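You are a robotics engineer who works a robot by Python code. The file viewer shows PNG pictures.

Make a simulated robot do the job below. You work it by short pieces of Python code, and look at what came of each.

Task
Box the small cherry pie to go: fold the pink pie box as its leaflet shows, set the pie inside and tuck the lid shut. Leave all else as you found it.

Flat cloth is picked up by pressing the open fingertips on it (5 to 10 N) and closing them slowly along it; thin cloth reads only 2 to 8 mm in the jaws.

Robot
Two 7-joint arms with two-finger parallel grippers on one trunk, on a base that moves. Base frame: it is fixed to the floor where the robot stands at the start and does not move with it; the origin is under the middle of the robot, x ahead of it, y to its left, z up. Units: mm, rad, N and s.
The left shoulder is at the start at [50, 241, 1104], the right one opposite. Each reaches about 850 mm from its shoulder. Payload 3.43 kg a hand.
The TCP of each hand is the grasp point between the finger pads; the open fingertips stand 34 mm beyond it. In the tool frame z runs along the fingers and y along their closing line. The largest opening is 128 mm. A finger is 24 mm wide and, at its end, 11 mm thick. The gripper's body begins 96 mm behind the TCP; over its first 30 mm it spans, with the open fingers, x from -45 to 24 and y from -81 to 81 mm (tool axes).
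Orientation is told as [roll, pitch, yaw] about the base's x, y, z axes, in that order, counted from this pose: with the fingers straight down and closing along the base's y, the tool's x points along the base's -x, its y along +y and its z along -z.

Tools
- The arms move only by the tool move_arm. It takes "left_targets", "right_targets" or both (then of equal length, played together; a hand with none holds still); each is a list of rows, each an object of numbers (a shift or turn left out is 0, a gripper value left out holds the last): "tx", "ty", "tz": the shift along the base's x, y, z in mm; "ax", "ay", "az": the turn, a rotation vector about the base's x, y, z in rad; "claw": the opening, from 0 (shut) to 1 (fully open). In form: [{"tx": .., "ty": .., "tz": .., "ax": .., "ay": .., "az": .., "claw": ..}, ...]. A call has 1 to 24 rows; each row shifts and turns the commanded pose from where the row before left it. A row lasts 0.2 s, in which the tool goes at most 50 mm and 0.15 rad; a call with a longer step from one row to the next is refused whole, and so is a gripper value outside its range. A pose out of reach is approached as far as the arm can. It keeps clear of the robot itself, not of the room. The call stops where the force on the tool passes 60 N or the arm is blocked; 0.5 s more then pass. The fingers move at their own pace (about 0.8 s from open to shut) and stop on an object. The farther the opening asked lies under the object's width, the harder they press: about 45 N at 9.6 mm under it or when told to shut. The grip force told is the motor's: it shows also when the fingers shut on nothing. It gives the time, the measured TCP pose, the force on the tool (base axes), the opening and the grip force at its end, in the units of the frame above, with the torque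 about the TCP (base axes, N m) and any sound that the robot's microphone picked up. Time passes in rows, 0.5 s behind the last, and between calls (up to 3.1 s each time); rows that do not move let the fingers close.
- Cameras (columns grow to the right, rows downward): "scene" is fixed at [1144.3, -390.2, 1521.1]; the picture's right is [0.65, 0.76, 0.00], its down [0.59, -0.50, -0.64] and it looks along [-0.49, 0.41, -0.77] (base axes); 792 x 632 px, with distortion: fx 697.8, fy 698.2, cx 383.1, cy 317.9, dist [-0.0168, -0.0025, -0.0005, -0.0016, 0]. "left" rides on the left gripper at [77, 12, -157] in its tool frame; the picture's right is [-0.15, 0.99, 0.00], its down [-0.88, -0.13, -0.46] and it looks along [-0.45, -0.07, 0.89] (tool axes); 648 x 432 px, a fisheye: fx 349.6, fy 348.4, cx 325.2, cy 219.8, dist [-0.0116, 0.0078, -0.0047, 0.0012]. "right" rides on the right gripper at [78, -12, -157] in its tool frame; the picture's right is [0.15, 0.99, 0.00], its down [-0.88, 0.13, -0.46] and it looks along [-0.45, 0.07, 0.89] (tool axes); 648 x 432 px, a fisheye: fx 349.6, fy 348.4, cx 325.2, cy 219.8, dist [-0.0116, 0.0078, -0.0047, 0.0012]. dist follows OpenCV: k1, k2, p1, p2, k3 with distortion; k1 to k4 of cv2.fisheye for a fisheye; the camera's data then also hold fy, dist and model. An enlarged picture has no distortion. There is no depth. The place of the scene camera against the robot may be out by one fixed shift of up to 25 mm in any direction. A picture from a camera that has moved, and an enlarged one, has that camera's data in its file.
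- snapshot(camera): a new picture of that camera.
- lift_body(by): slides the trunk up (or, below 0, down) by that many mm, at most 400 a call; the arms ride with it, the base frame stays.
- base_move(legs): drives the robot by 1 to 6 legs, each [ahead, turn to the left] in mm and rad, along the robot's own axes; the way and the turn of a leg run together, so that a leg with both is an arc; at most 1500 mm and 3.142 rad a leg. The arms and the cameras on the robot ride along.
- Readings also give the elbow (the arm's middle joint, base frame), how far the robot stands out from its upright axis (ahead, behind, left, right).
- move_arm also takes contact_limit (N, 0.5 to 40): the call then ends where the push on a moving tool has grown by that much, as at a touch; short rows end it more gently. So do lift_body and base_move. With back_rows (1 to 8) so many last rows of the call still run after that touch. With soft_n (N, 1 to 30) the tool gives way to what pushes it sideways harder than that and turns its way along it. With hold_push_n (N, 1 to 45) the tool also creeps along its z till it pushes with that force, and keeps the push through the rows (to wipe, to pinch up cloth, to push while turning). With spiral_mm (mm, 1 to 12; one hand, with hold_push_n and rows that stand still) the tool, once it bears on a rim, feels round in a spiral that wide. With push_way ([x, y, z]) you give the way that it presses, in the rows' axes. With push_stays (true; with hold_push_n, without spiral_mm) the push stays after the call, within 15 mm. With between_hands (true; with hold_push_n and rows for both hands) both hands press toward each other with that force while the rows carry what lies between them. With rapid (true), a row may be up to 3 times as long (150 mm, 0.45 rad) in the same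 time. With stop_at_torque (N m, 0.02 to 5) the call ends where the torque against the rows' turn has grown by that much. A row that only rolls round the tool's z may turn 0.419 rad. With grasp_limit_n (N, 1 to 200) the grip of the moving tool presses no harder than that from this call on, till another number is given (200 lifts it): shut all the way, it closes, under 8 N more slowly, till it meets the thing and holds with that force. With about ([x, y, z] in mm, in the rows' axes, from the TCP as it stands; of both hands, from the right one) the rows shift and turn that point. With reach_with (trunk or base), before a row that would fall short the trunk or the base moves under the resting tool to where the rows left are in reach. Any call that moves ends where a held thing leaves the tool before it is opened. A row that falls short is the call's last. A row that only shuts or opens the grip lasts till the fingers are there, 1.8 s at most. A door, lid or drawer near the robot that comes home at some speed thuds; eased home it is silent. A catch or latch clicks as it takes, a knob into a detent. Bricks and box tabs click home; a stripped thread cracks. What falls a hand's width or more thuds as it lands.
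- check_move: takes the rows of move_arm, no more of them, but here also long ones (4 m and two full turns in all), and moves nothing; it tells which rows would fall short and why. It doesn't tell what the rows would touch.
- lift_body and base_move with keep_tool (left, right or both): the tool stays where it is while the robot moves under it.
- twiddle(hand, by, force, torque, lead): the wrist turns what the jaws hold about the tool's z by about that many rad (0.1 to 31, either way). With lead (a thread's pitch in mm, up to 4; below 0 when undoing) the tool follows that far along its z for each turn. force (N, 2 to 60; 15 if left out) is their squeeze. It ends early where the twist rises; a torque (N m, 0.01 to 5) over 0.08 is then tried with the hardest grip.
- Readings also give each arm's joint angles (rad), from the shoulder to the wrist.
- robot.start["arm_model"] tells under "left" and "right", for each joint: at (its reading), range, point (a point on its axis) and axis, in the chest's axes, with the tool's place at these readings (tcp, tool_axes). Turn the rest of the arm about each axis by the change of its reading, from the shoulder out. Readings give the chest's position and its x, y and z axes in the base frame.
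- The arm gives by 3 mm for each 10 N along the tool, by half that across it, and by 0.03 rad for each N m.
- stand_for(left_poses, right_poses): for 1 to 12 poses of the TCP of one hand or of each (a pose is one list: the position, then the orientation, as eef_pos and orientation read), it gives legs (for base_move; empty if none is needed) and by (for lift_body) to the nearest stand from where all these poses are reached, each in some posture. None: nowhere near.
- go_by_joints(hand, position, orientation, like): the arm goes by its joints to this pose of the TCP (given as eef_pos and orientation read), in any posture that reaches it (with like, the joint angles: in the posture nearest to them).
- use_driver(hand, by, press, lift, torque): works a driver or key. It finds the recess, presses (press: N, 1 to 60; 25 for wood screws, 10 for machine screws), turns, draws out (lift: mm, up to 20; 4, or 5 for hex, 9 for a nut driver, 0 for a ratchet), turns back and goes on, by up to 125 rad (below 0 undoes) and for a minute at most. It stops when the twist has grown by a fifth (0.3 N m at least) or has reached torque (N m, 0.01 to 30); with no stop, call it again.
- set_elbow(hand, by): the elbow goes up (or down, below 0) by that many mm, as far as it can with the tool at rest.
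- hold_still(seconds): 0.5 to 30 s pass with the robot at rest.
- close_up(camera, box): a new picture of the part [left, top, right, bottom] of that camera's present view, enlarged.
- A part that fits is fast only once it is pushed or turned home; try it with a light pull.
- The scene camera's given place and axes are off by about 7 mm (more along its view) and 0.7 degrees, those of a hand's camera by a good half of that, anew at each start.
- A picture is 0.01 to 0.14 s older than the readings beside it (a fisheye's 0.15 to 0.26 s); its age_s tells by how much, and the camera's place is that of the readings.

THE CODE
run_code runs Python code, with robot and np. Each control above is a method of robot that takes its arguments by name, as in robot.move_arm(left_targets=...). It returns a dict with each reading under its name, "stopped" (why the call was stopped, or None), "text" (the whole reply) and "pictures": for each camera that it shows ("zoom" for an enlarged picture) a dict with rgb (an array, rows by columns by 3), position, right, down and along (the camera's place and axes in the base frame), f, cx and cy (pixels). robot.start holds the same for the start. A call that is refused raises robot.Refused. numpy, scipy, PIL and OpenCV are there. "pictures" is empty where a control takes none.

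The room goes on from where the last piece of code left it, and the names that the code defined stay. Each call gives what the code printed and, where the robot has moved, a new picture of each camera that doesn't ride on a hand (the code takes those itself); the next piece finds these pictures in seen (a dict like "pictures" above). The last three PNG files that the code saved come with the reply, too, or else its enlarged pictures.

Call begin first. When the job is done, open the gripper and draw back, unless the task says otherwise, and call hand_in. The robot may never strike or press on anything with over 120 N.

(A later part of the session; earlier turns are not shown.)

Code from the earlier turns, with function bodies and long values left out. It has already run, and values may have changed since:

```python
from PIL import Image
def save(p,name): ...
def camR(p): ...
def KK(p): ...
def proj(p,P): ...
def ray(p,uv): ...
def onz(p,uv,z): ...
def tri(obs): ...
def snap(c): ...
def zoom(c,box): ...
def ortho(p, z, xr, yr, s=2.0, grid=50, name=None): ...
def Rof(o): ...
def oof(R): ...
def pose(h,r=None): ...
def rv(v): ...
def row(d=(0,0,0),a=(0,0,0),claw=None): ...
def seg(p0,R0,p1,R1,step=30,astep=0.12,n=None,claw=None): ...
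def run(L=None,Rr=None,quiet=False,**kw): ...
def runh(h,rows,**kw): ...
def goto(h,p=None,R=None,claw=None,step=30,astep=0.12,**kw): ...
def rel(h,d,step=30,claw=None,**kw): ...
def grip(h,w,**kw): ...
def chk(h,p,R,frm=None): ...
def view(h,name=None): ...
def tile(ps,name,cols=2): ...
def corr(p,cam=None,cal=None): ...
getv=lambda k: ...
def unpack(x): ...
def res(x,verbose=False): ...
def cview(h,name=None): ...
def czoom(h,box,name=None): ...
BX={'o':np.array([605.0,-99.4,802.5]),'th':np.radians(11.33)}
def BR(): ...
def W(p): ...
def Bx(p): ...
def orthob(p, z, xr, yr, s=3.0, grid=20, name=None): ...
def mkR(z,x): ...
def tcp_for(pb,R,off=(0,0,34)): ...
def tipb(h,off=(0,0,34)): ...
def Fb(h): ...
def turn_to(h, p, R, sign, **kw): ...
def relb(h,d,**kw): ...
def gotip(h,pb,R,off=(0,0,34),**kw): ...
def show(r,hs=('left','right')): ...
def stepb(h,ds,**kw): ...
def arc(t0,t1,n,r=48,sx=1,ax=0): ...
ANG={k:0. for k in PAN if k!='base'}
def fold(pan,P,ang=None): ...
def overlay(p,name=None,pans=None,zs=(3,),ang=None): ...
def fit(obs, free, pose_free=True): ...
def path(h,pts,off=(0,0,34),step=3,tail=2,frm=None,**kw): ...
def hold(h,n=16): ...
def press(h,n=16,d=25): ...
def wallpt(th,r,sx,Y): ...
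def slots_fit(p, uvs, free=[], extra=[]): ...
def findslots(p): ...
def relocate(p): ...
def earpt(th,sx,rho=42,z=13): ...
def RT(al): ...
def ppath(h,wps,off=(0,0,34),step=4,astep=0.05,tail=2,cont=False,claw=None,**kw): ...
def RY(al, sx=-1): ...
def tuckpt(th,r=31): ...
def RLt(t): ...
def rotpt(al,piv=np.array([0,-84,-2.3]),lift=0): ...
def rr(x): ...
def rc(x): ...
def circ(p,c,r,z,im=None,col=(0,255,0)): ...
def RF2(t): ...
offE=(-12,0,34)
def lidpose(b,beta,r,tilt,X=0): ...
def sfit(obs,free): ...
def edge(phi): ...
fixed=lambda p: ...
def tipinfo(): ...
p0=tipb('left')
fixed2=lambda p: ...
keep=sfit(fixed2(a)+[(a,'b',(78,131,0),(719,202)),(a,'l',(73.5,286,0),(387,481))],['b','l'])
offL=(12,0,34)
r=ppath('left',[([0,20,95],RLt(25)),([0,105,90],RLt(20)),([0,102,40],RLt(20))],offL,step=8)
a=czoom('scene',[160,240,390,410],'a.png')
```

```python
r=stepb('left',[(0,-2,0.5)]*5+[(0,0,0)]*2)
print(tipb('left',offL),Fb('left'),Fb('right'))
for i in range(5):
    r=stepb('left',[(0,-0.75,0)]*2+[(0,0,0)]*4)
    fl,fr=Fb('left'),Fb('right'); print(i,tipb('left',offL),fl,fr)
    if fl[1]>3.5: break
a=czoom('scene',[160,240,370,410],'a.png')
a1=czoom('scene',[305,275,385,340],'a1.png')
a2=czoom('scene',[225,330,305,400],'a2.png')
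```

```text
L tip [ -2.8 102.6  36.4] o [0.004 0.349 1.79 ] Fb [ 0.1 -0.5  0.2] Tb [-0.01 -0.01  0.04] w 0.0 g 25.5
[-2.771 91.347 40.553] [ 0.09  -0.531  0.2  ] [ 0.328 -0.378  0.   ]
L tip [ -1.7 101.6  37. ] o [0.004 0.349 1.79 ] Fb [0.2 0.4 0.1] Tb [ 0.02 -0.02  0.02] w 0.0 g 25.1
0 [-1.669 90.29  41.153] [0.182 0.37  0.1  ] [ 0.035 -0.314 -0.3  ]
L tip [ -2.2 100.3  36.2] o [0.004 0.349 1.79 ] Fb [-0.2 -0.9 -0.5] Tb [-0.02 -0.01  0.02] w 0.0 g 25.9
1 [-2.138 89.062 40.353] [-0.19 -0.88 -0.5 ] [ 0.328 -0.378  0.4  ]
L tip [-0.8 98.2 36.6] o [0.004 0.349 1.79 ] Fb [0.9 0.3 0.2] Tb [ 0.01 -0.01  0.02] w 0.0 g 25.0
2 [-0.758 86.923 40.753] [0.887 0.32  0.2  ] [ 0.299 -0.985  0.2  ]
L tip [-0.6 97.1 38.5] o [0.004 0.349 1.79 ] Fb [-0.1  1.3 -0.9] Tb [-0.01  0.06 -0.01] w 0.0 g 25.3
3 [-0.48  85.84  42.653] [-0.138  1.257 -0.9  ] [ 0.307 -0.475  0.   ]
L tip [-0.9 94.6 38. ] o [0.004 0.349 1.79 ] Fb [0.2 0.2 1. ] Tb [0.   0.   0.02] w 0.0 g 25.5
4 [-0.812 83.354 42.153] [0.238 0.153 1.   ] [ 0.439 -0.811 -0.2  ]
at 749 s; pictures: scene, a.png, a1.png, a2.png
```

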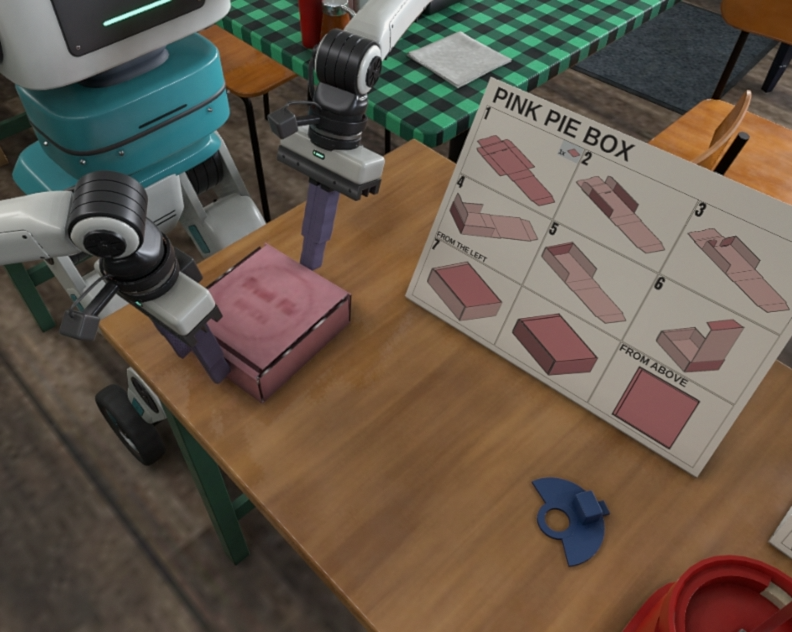

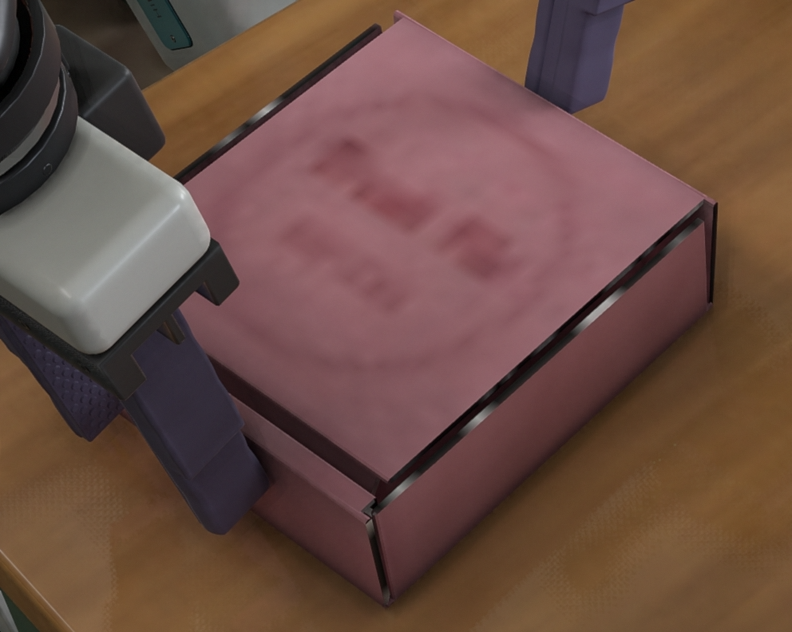

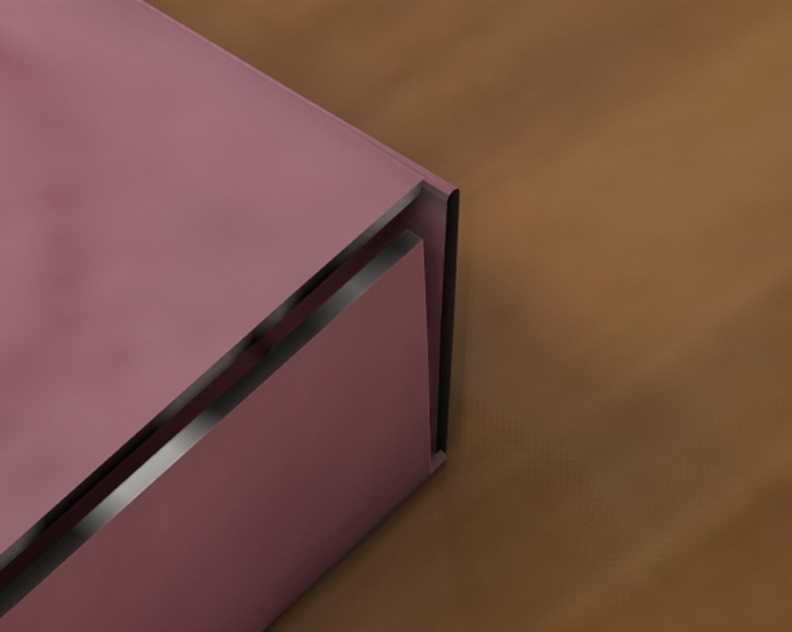

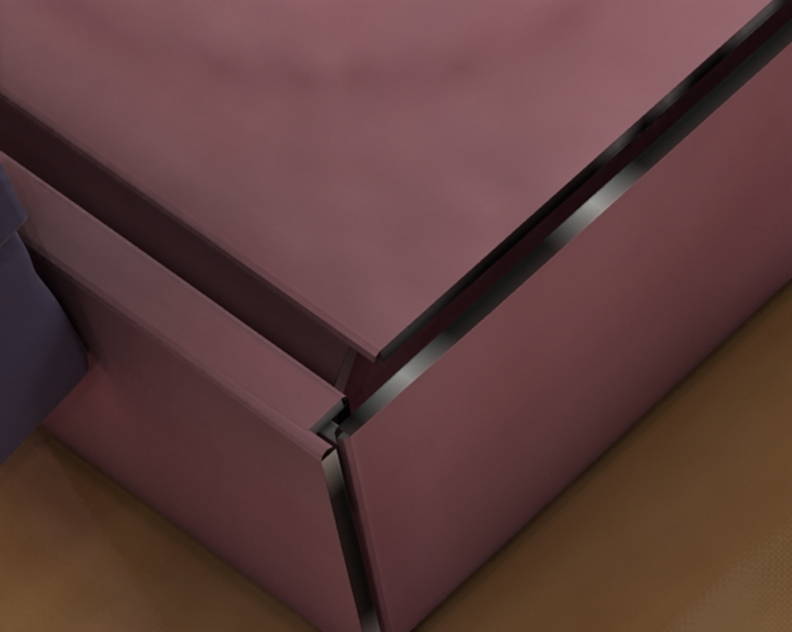

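```python
for i in range(6):
    r=stepb('left',[(0,-0.6,0)]*2+[(0,0,0)]*4)
    fl,fr=Fb('left'),Fb('right'); print(i,tipb('left',offL),fl,fr)
    if (fl[1]-fr[1])/2>3.5: break
a=czoom('scene',[160,240,370,410],'a.png')
a1=czoom('scene',[305,275,385,340],'a1.png')
a2=czoom('scene',[225,330,305,400],'a2.png')
```

```text
L tip [-0.9 94.5 38. ] o [0.004 0.349 1.79 ] Fb [0.2 0.1 0.3] Tb [ 0.02 -0.01  0.02] w 0.0 g 25.3
0 [-0.833 83.256 42.153] [0.217 0.056 0.3  ] [ 0.851 -0.797 -0.3  ]
L tip [-1.7 94.7 37.6] o [0.004 0.349 1.79 ] Fb [ 0.5  0.9 -0.4] Tb [-0.    0.03 -0.03] w 0.0 g 25.0
1 [-1.615 83.425 41.753] [ 0.504  0.914 -0.4  ] [-0.652 -1.599  0.   ]
L tip [-1.6 92.7 37.3] o [0.004 0.349 1.79 ] Fb [-0.3  2.   0.1] Tb [ 0.03 -0.02  0.01] w 0.0 g 25.0
2 [-1.526 81.462 41.453] [-0.284  2.005  0.1  ] [-0.433 -0.111 -0.4  ]
L tip [-2.1 91.9 37. ] o [0.005 0.347 1.789] Fb [-0.1  2.8  0.4] Tb [ 0.06 -0.    0.02] w 0.0 g 25.2
3 [-1.99  80.582 41.108] [-0.115  2.787  0.4  ] [-0.337 -1.564 -0.4  ]
L tip [-1.3 89.5 38.3] o [0.005 0.347 1.789] Fb [0.8 2.6 0. ] Tb [ 0.07 -0.01 -0.02] w 0.0 g 25.1
4 [-1.281 78.179 42.408] [0.765 2.597 0.   ] [ 0.627 -1.363 -0.1  ]
L tip [-1.3 90.2 37. ] o [0.005 0.347 1.789] Fb [ 0.6  1.9 -0.1] Tb [0.04 0.   0.02] w 0.0 g 25.1
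5 [-1.231 78.884 41.108] [ 0.617  1.913 -0.1  ] [ 0.019 -1.334  0.7  ]
at 757 s; pictures: scene, a.png, a1.png, a2.png
```

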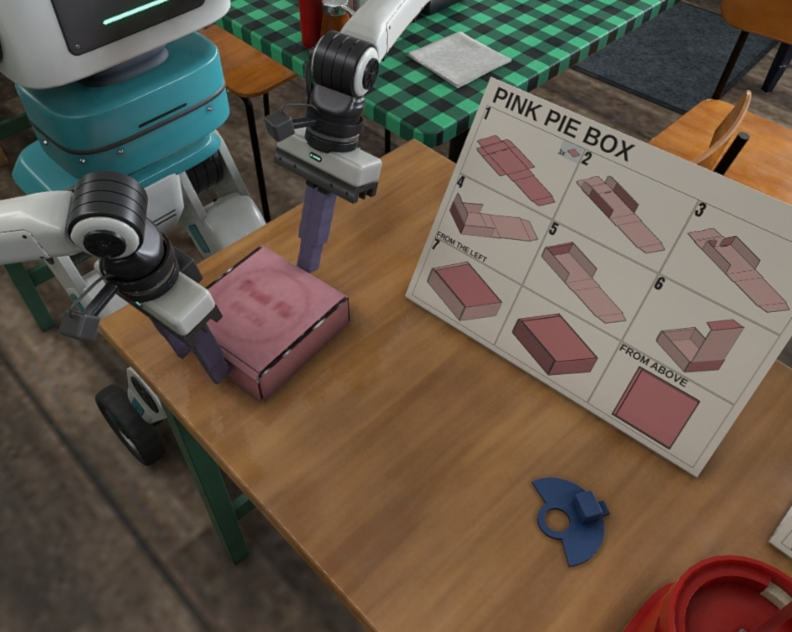

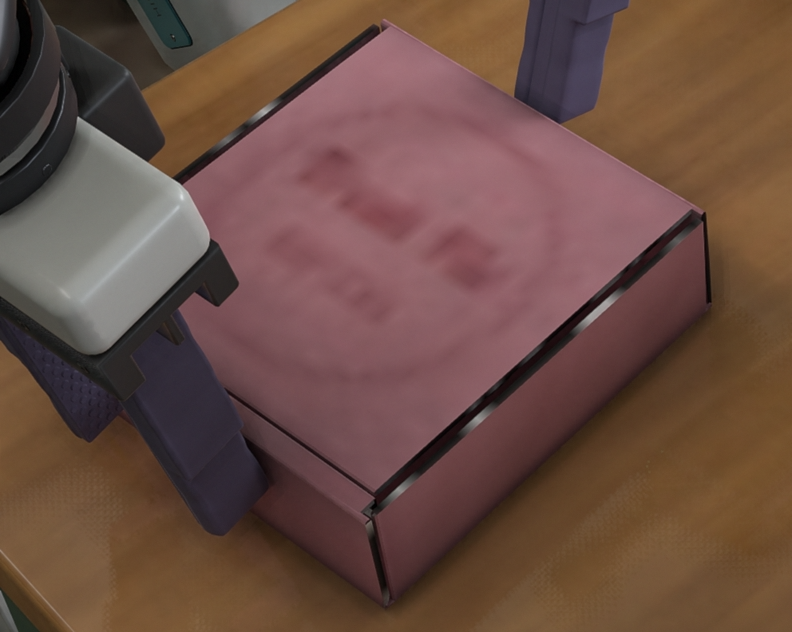

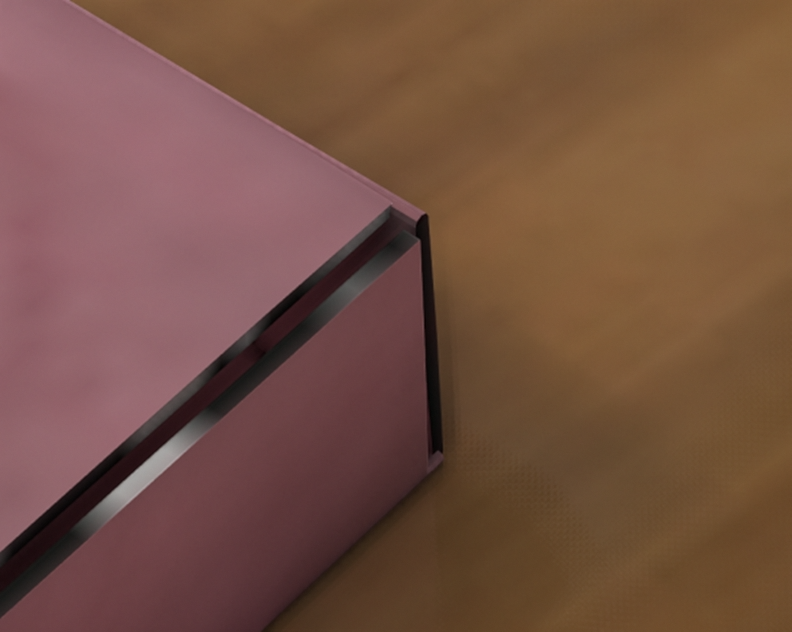

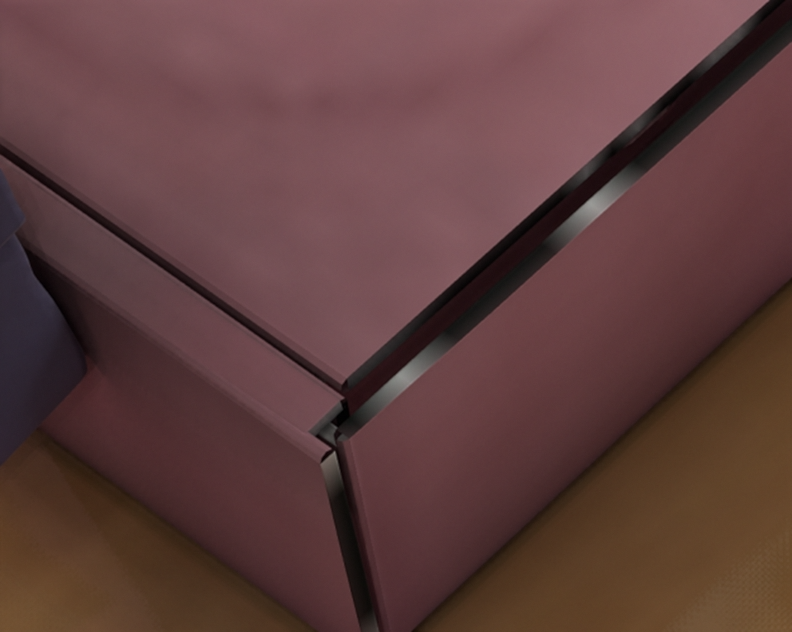

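```python
for i in range(2):
    r=stepb('left',[(0,-0.4,0)]*2+[(0,0,0)]*4)
    fl,fr=Fb('left'),Fb('right'); print(i,tipb('left',offL),fl,fr)
    if (fl[1]-fr[1])/2>3.5: break
for i in range(2):
    r=robot.hold_still(seconds=30); print([l for l in r['text'].split('\n') if 'force' in l or 'sound' in l or 'heard' in l])
r=stepb('left',[(0,0.5,0)]*20+[(0,0,0)]*2)
r=stepb('left',[(0,2,0)]*8+[(0,0,0)]*2)
a=czoom('scene',[160,240,370,410],'a.png')
a1=czoom('scene',[305,275,385,340],'a1.png')
a2=czoom('scene',[225,330,305,400],'a2.png')
```

```text
L tip [-1.5 89.1 38.2] o [0.005 0.346 1.789] Fb [-0.   3.8 -0.2] Tb [ 0.1  -0.    0.01] w 0.0 g 25.8
0 [-1.463 77.837 42.285] [-0.002  3.785 -0.2  ] [-0.318 -2.898 -0.4  ]
L tip [-1.1 88.6 38.1] o [0.003 0.343 1.789] Fb [-0.2  4.7 -0.3] Tb [0.13 0.   0.01] w 0.0 g 25.4
1 [-1.012 77.327 42.116] [-0.203  4.75  -0.3  ] [-0.291 -3.722  0.7  ]
['left_ft_force: [-0.7, 4.4, 0.1]', 'left_mean force: [-1.12, 4.58, 0.17]', 'left_grasp_force: 25.2', 'right_ft_force: [0.3, -3.2, -0.2]', 'right_mean force: [0.88, -3.7, -0.06]', 'right_grasp_force: 0.0']
['left_ft_force: [0.0, 5.4, 0.6]', 'left_mean force: [-1.01, 4.54, 0.2]', 'left_grasp_force: 25.9', 'right_ft_force: [1.3, -3.9, -0.1]', 'right_mean force: [0.89, -3.85, -0.04]', 'right_grasp_force: 0.0']
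L tip [-0.3 98.1 38.4] o [0.004 0.349 1.787] Fb [0.  1.  0.3] Tb [ 0.03 -0.03 -0.01] w 0.0 g 25.3
L tip [ -1.7 113.5  38.1] o [0.004 0.349 1.786] Fb [ 0.6  0.2 -0.6] Tb [0.01 0.02 0.01] w 0.0 g 25.7
at 826 s; pictures: scene, a.png, a1.png, a2.png
```

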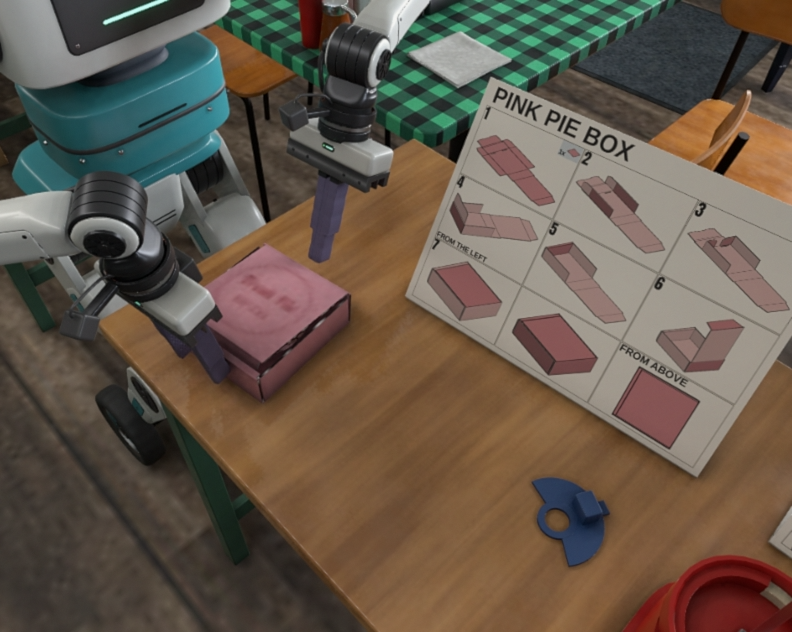

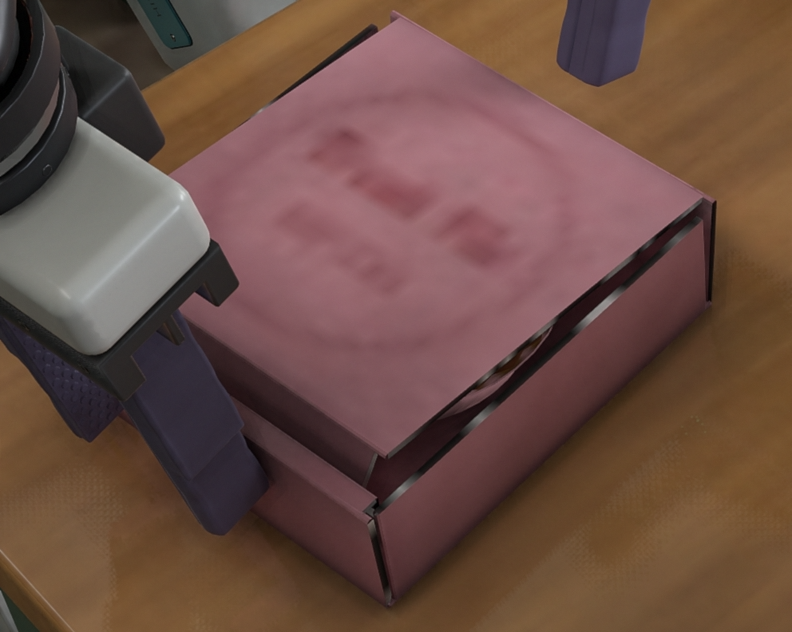

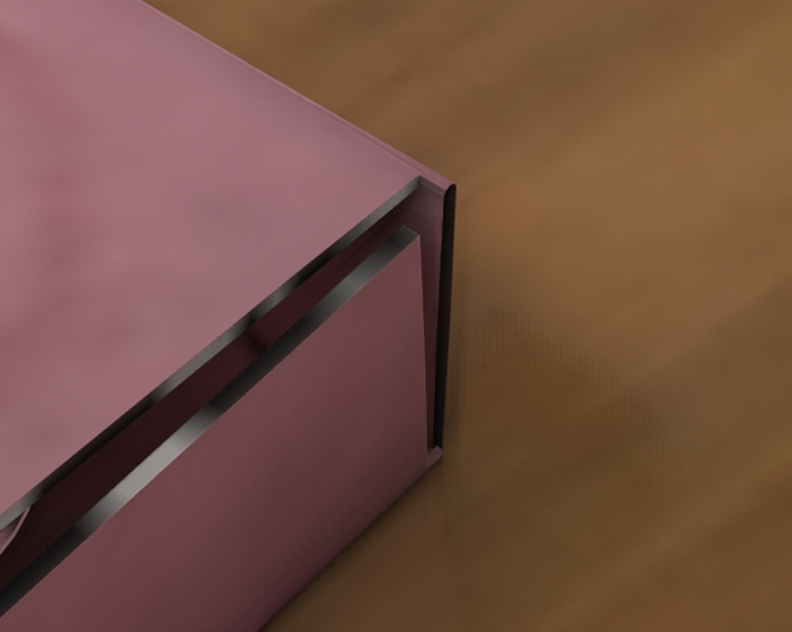

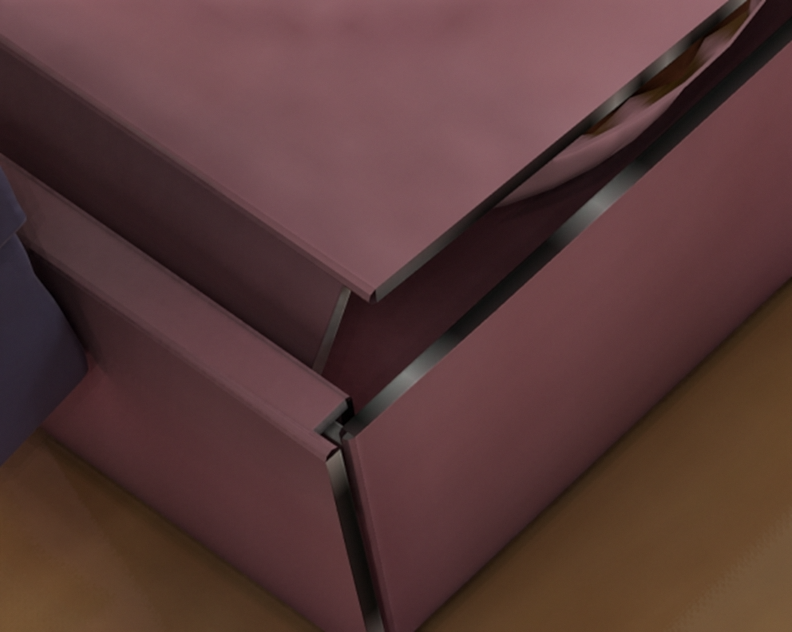

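```python
r=ppath('right',[([0,-105,32],RF2(10))],offE,step=3)
r=ppath('left',[([0,115,85],RLt(20)),([0,60,90],RLt(25)),([0,-25,85],RLt(28))],step=8)
r=ppath('left',[lidpose(88,6,112,28)],step=3,cont=True)
r=ppath('left',[lidpose(88,be,112,28) for be in (3,1.5,0,-1)],step=1,cont=True)
print(tipb('left'),Fb('left'))
a0=czoom('scene',[160,240,370,410],'a0.png')
robot.hold_still(seconds=10)
p0=tipb('left')
r=ppath('left',[(p0+[0,0,3],RLt(28)),(p0+[0,0,8],RLt(28)),(p0+[0,0,35],RLt(28))],step=1.0)
print(tipb('left'),Fb('left'))
robot.hold_still(seconds=3)
a=czoom('scene',[160,240,370,410],'a.png')
a2=czoom('scene',[225,330,305,400],'a2.png')
```

```text
R tip [  -1.5 -116.8   29.6] o [-0.004 -0.177  1.783] Fb [-1.  -0.2  0.4] Tb [-0.02  0.04 -0.03] w 50.1 g 0.0
L tip [  0.3 -25.7  85. ] o [0.001 0.491 1.78 ] Fb [0.2 0.1 0. ] Tb [0.01 0.01 0.02] w 0.0 g 25.3
L tip [ -1.1 -28.5  65.2] o [0.    0.487 1.779] Fb [ 0.6 -0.4 -0.2] Tb [-0.    0.04  0.01] w 0.0 g 25.6
L tip [  1.  -26.4  51.4] o [0.    0.489 1.779] Fb [-0.2 -0.4  0.8] Tb [ 0.02 -0.01  0.01] w 0.0 g 25.7
[  1.037 -26.445  51.385] [-0.182 -0.37   0.8  ]
L tip [ -0.2 -27.9  87.9] o [0.    0.487 1.786] Fb [0.4 0.4 0.3] Tb [-0.01 -0.02 -0.02] w 0.0 g 26.1
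[ -0.208 -27.934  87.853] [0.399 0.426 0.3  ]
at 860 s; pictures: scene, a0.png, a.png, a2.png
```

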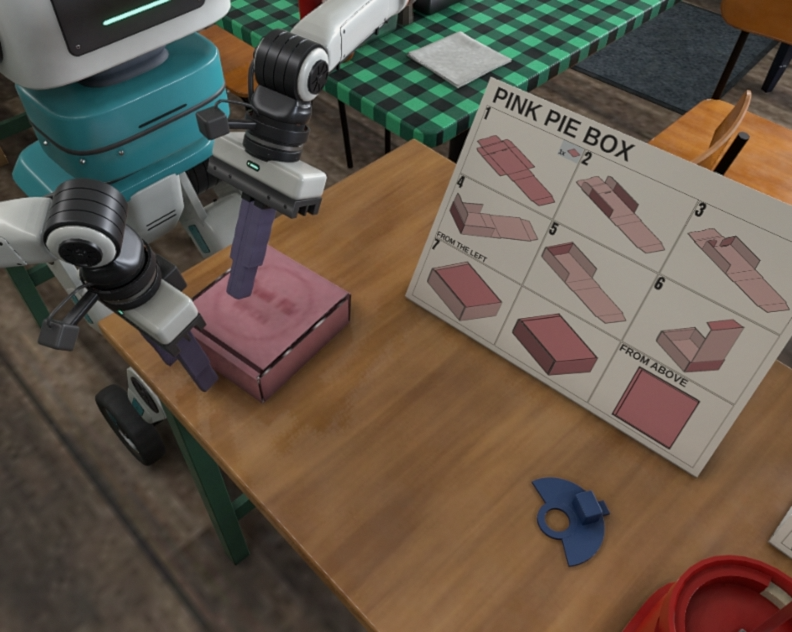

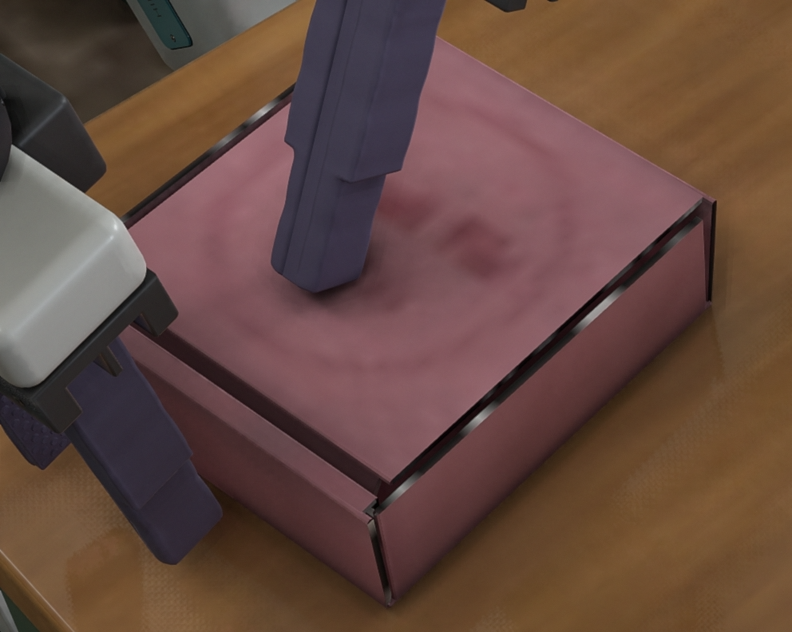

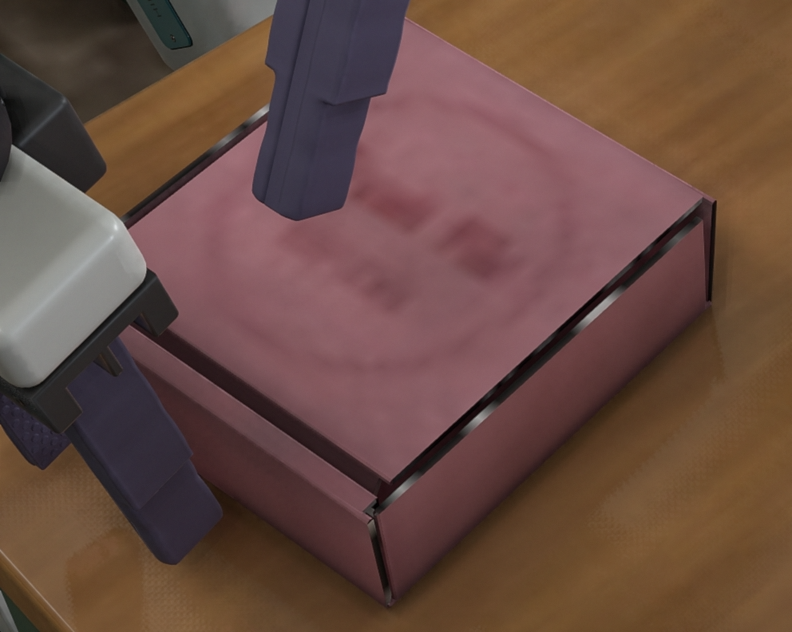

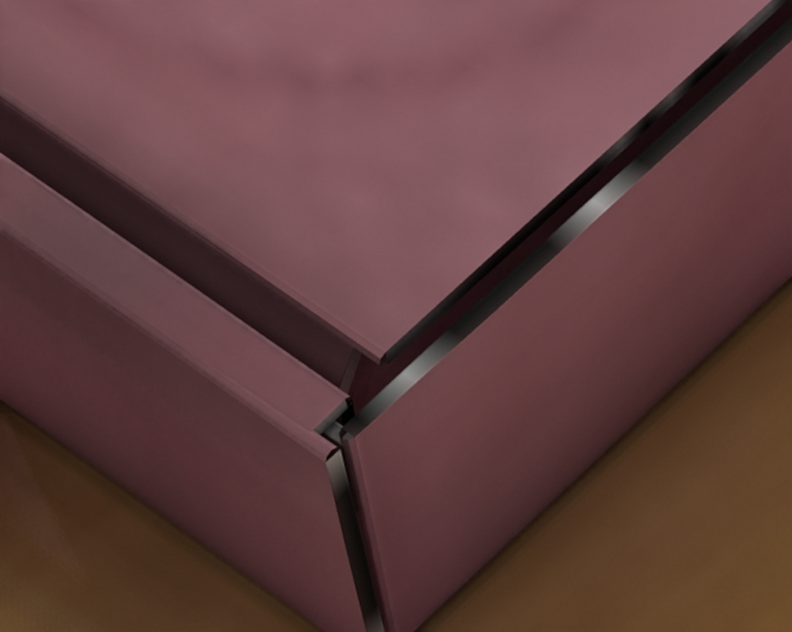

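```python
r=ppath('left',[([0,-10,150],RLt(25)),([-30,60,220],RLt(15))],step=12)
r=ppath('right',[([0,-125,60],RF2(10)),([-20,-170,200],RF2(10))],offE,step=12)
grip('left',128); grip('right',128)
z0=czoom('scene',[225,330,305,400])
ims=[z0['rgb']]
for i in range(3):
    robot.hold_still(seconds=30); ims.append(czoom('scene',[225,330,305,400])['rgb'])
T=np.vstack([np.hstack([im[200:520,200:600] for im in ims[:2]]),np.hstack([im[200:520,200:600] for im in ims[2:]])])
Image.fromarray(T).save('t.png')
a=czoom('scene',[160,240,370,410],'a.png')
```

```text
L tip [-29.2  61.4 219.7] o [-0.004  0.261  1.785] Fb [ 0.1 -0.3  0.7] Tb [-0.01  0.    0.01] w 0.0 g 25.5
R tip [ -21.5 -181.5  198.6] o [ 0.005 -0.173  1.782] Fb [ 1.1  0.5 -0.8] Tb [-0.02  0.   -0.01] w 50.1 g 0.2
L tip [-29.4  61.2 219.5] o [-0.004  0.261  1.785] Fb [-1.3 -1.2 -0.2] Tb [-0.02 -0.02  0.03] w 128.1 g 0.0
R tip [ -21.4 -181.5  198.5] o [ 0.003 -0.173  1.782] Fb [ 0.7 -0.2  0.4] Tb [-0.01  0.   -0.03] w 127.7 g 0.0
at 959 s; pictures: scene, t.png, a.png
```

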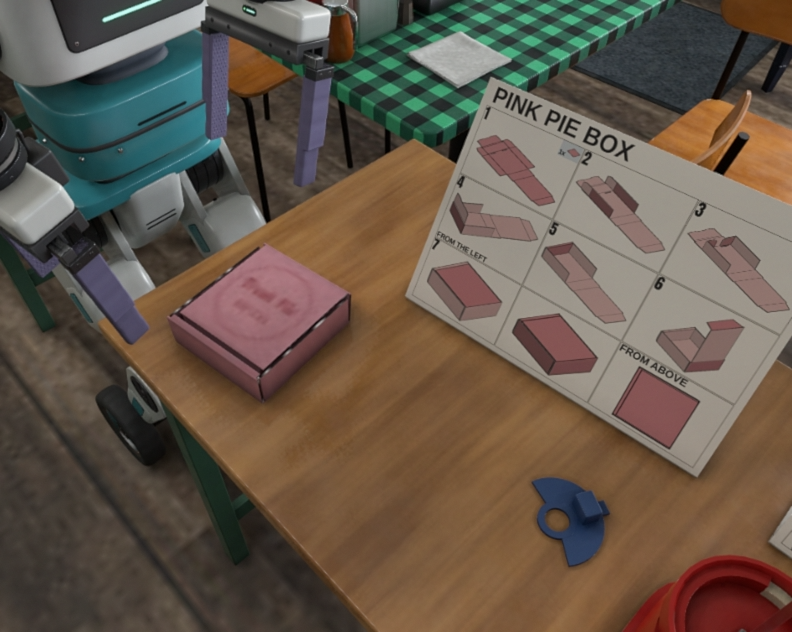

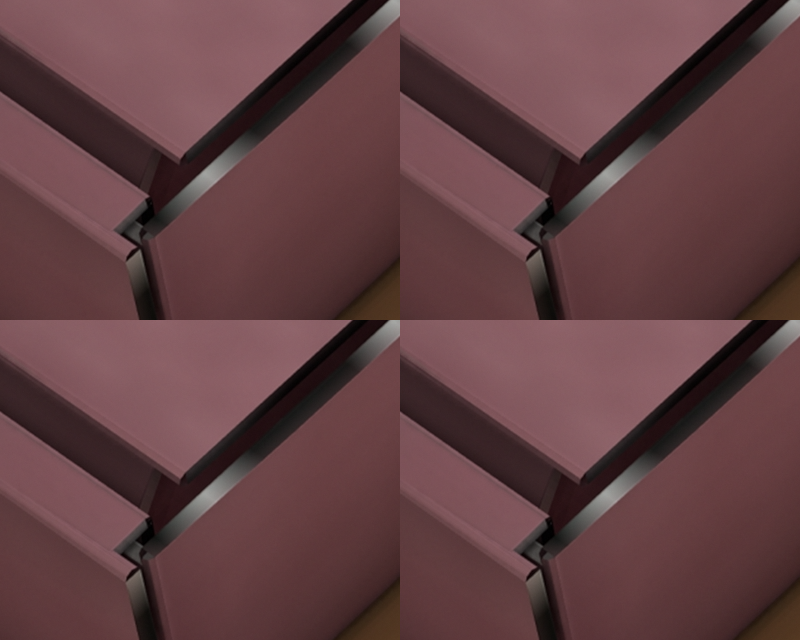

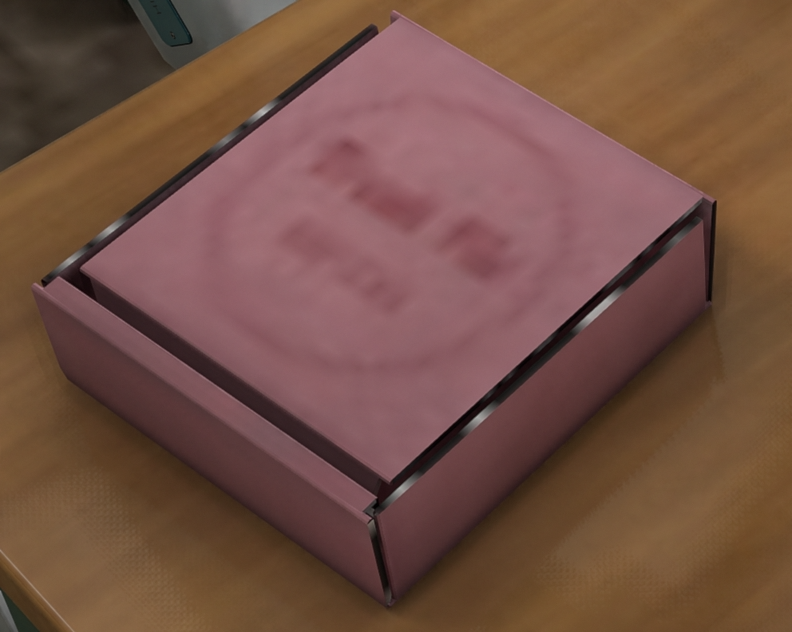

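```python
s0=robot.start['pictures']['scene']['rgb']; s1=robot.snapshot(camera='scene')['pictures']['scene']['rgb']
Image.fromarray(np.hstack([s0,s1])).save('cmp.png')
l=robot.snapshot(camera='left')['pictures']['left']['rgb']; rr=robot.snapshot(camera='right')['pictures']['right']['rgb']
Image.fromarray(np.hstack([l,rr])).save('hands.png')
```

```text
at 959 s; pictures: cmp.png, hands.png
```

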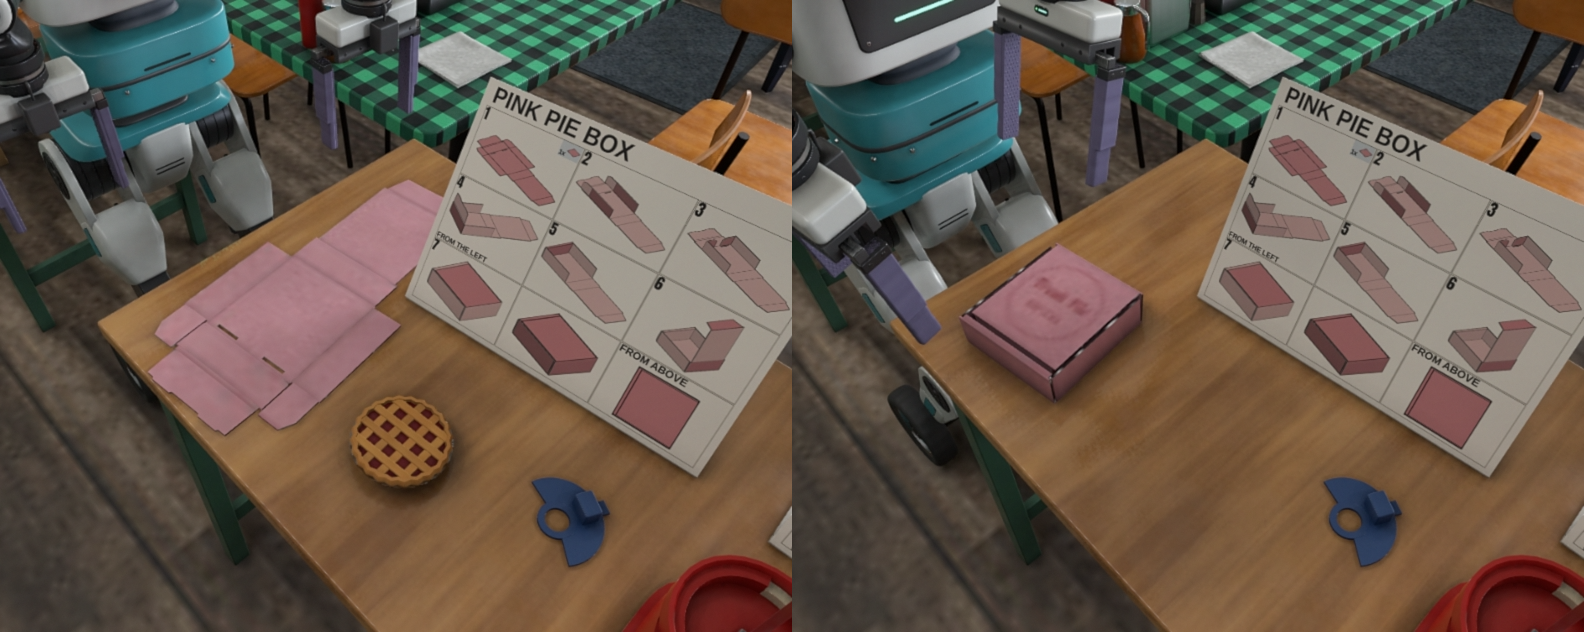

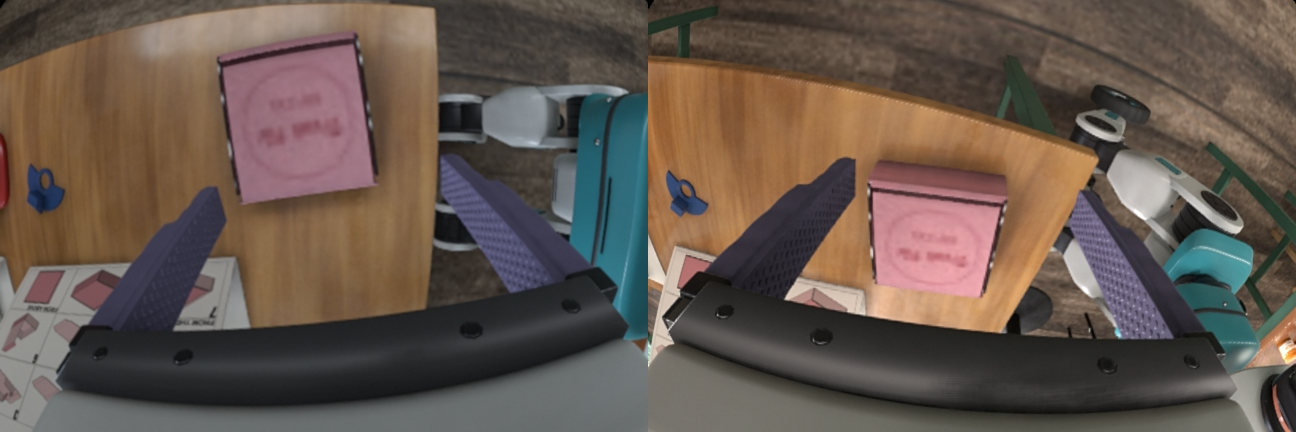

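Request:
hand_in()

```text
Handed in.
```

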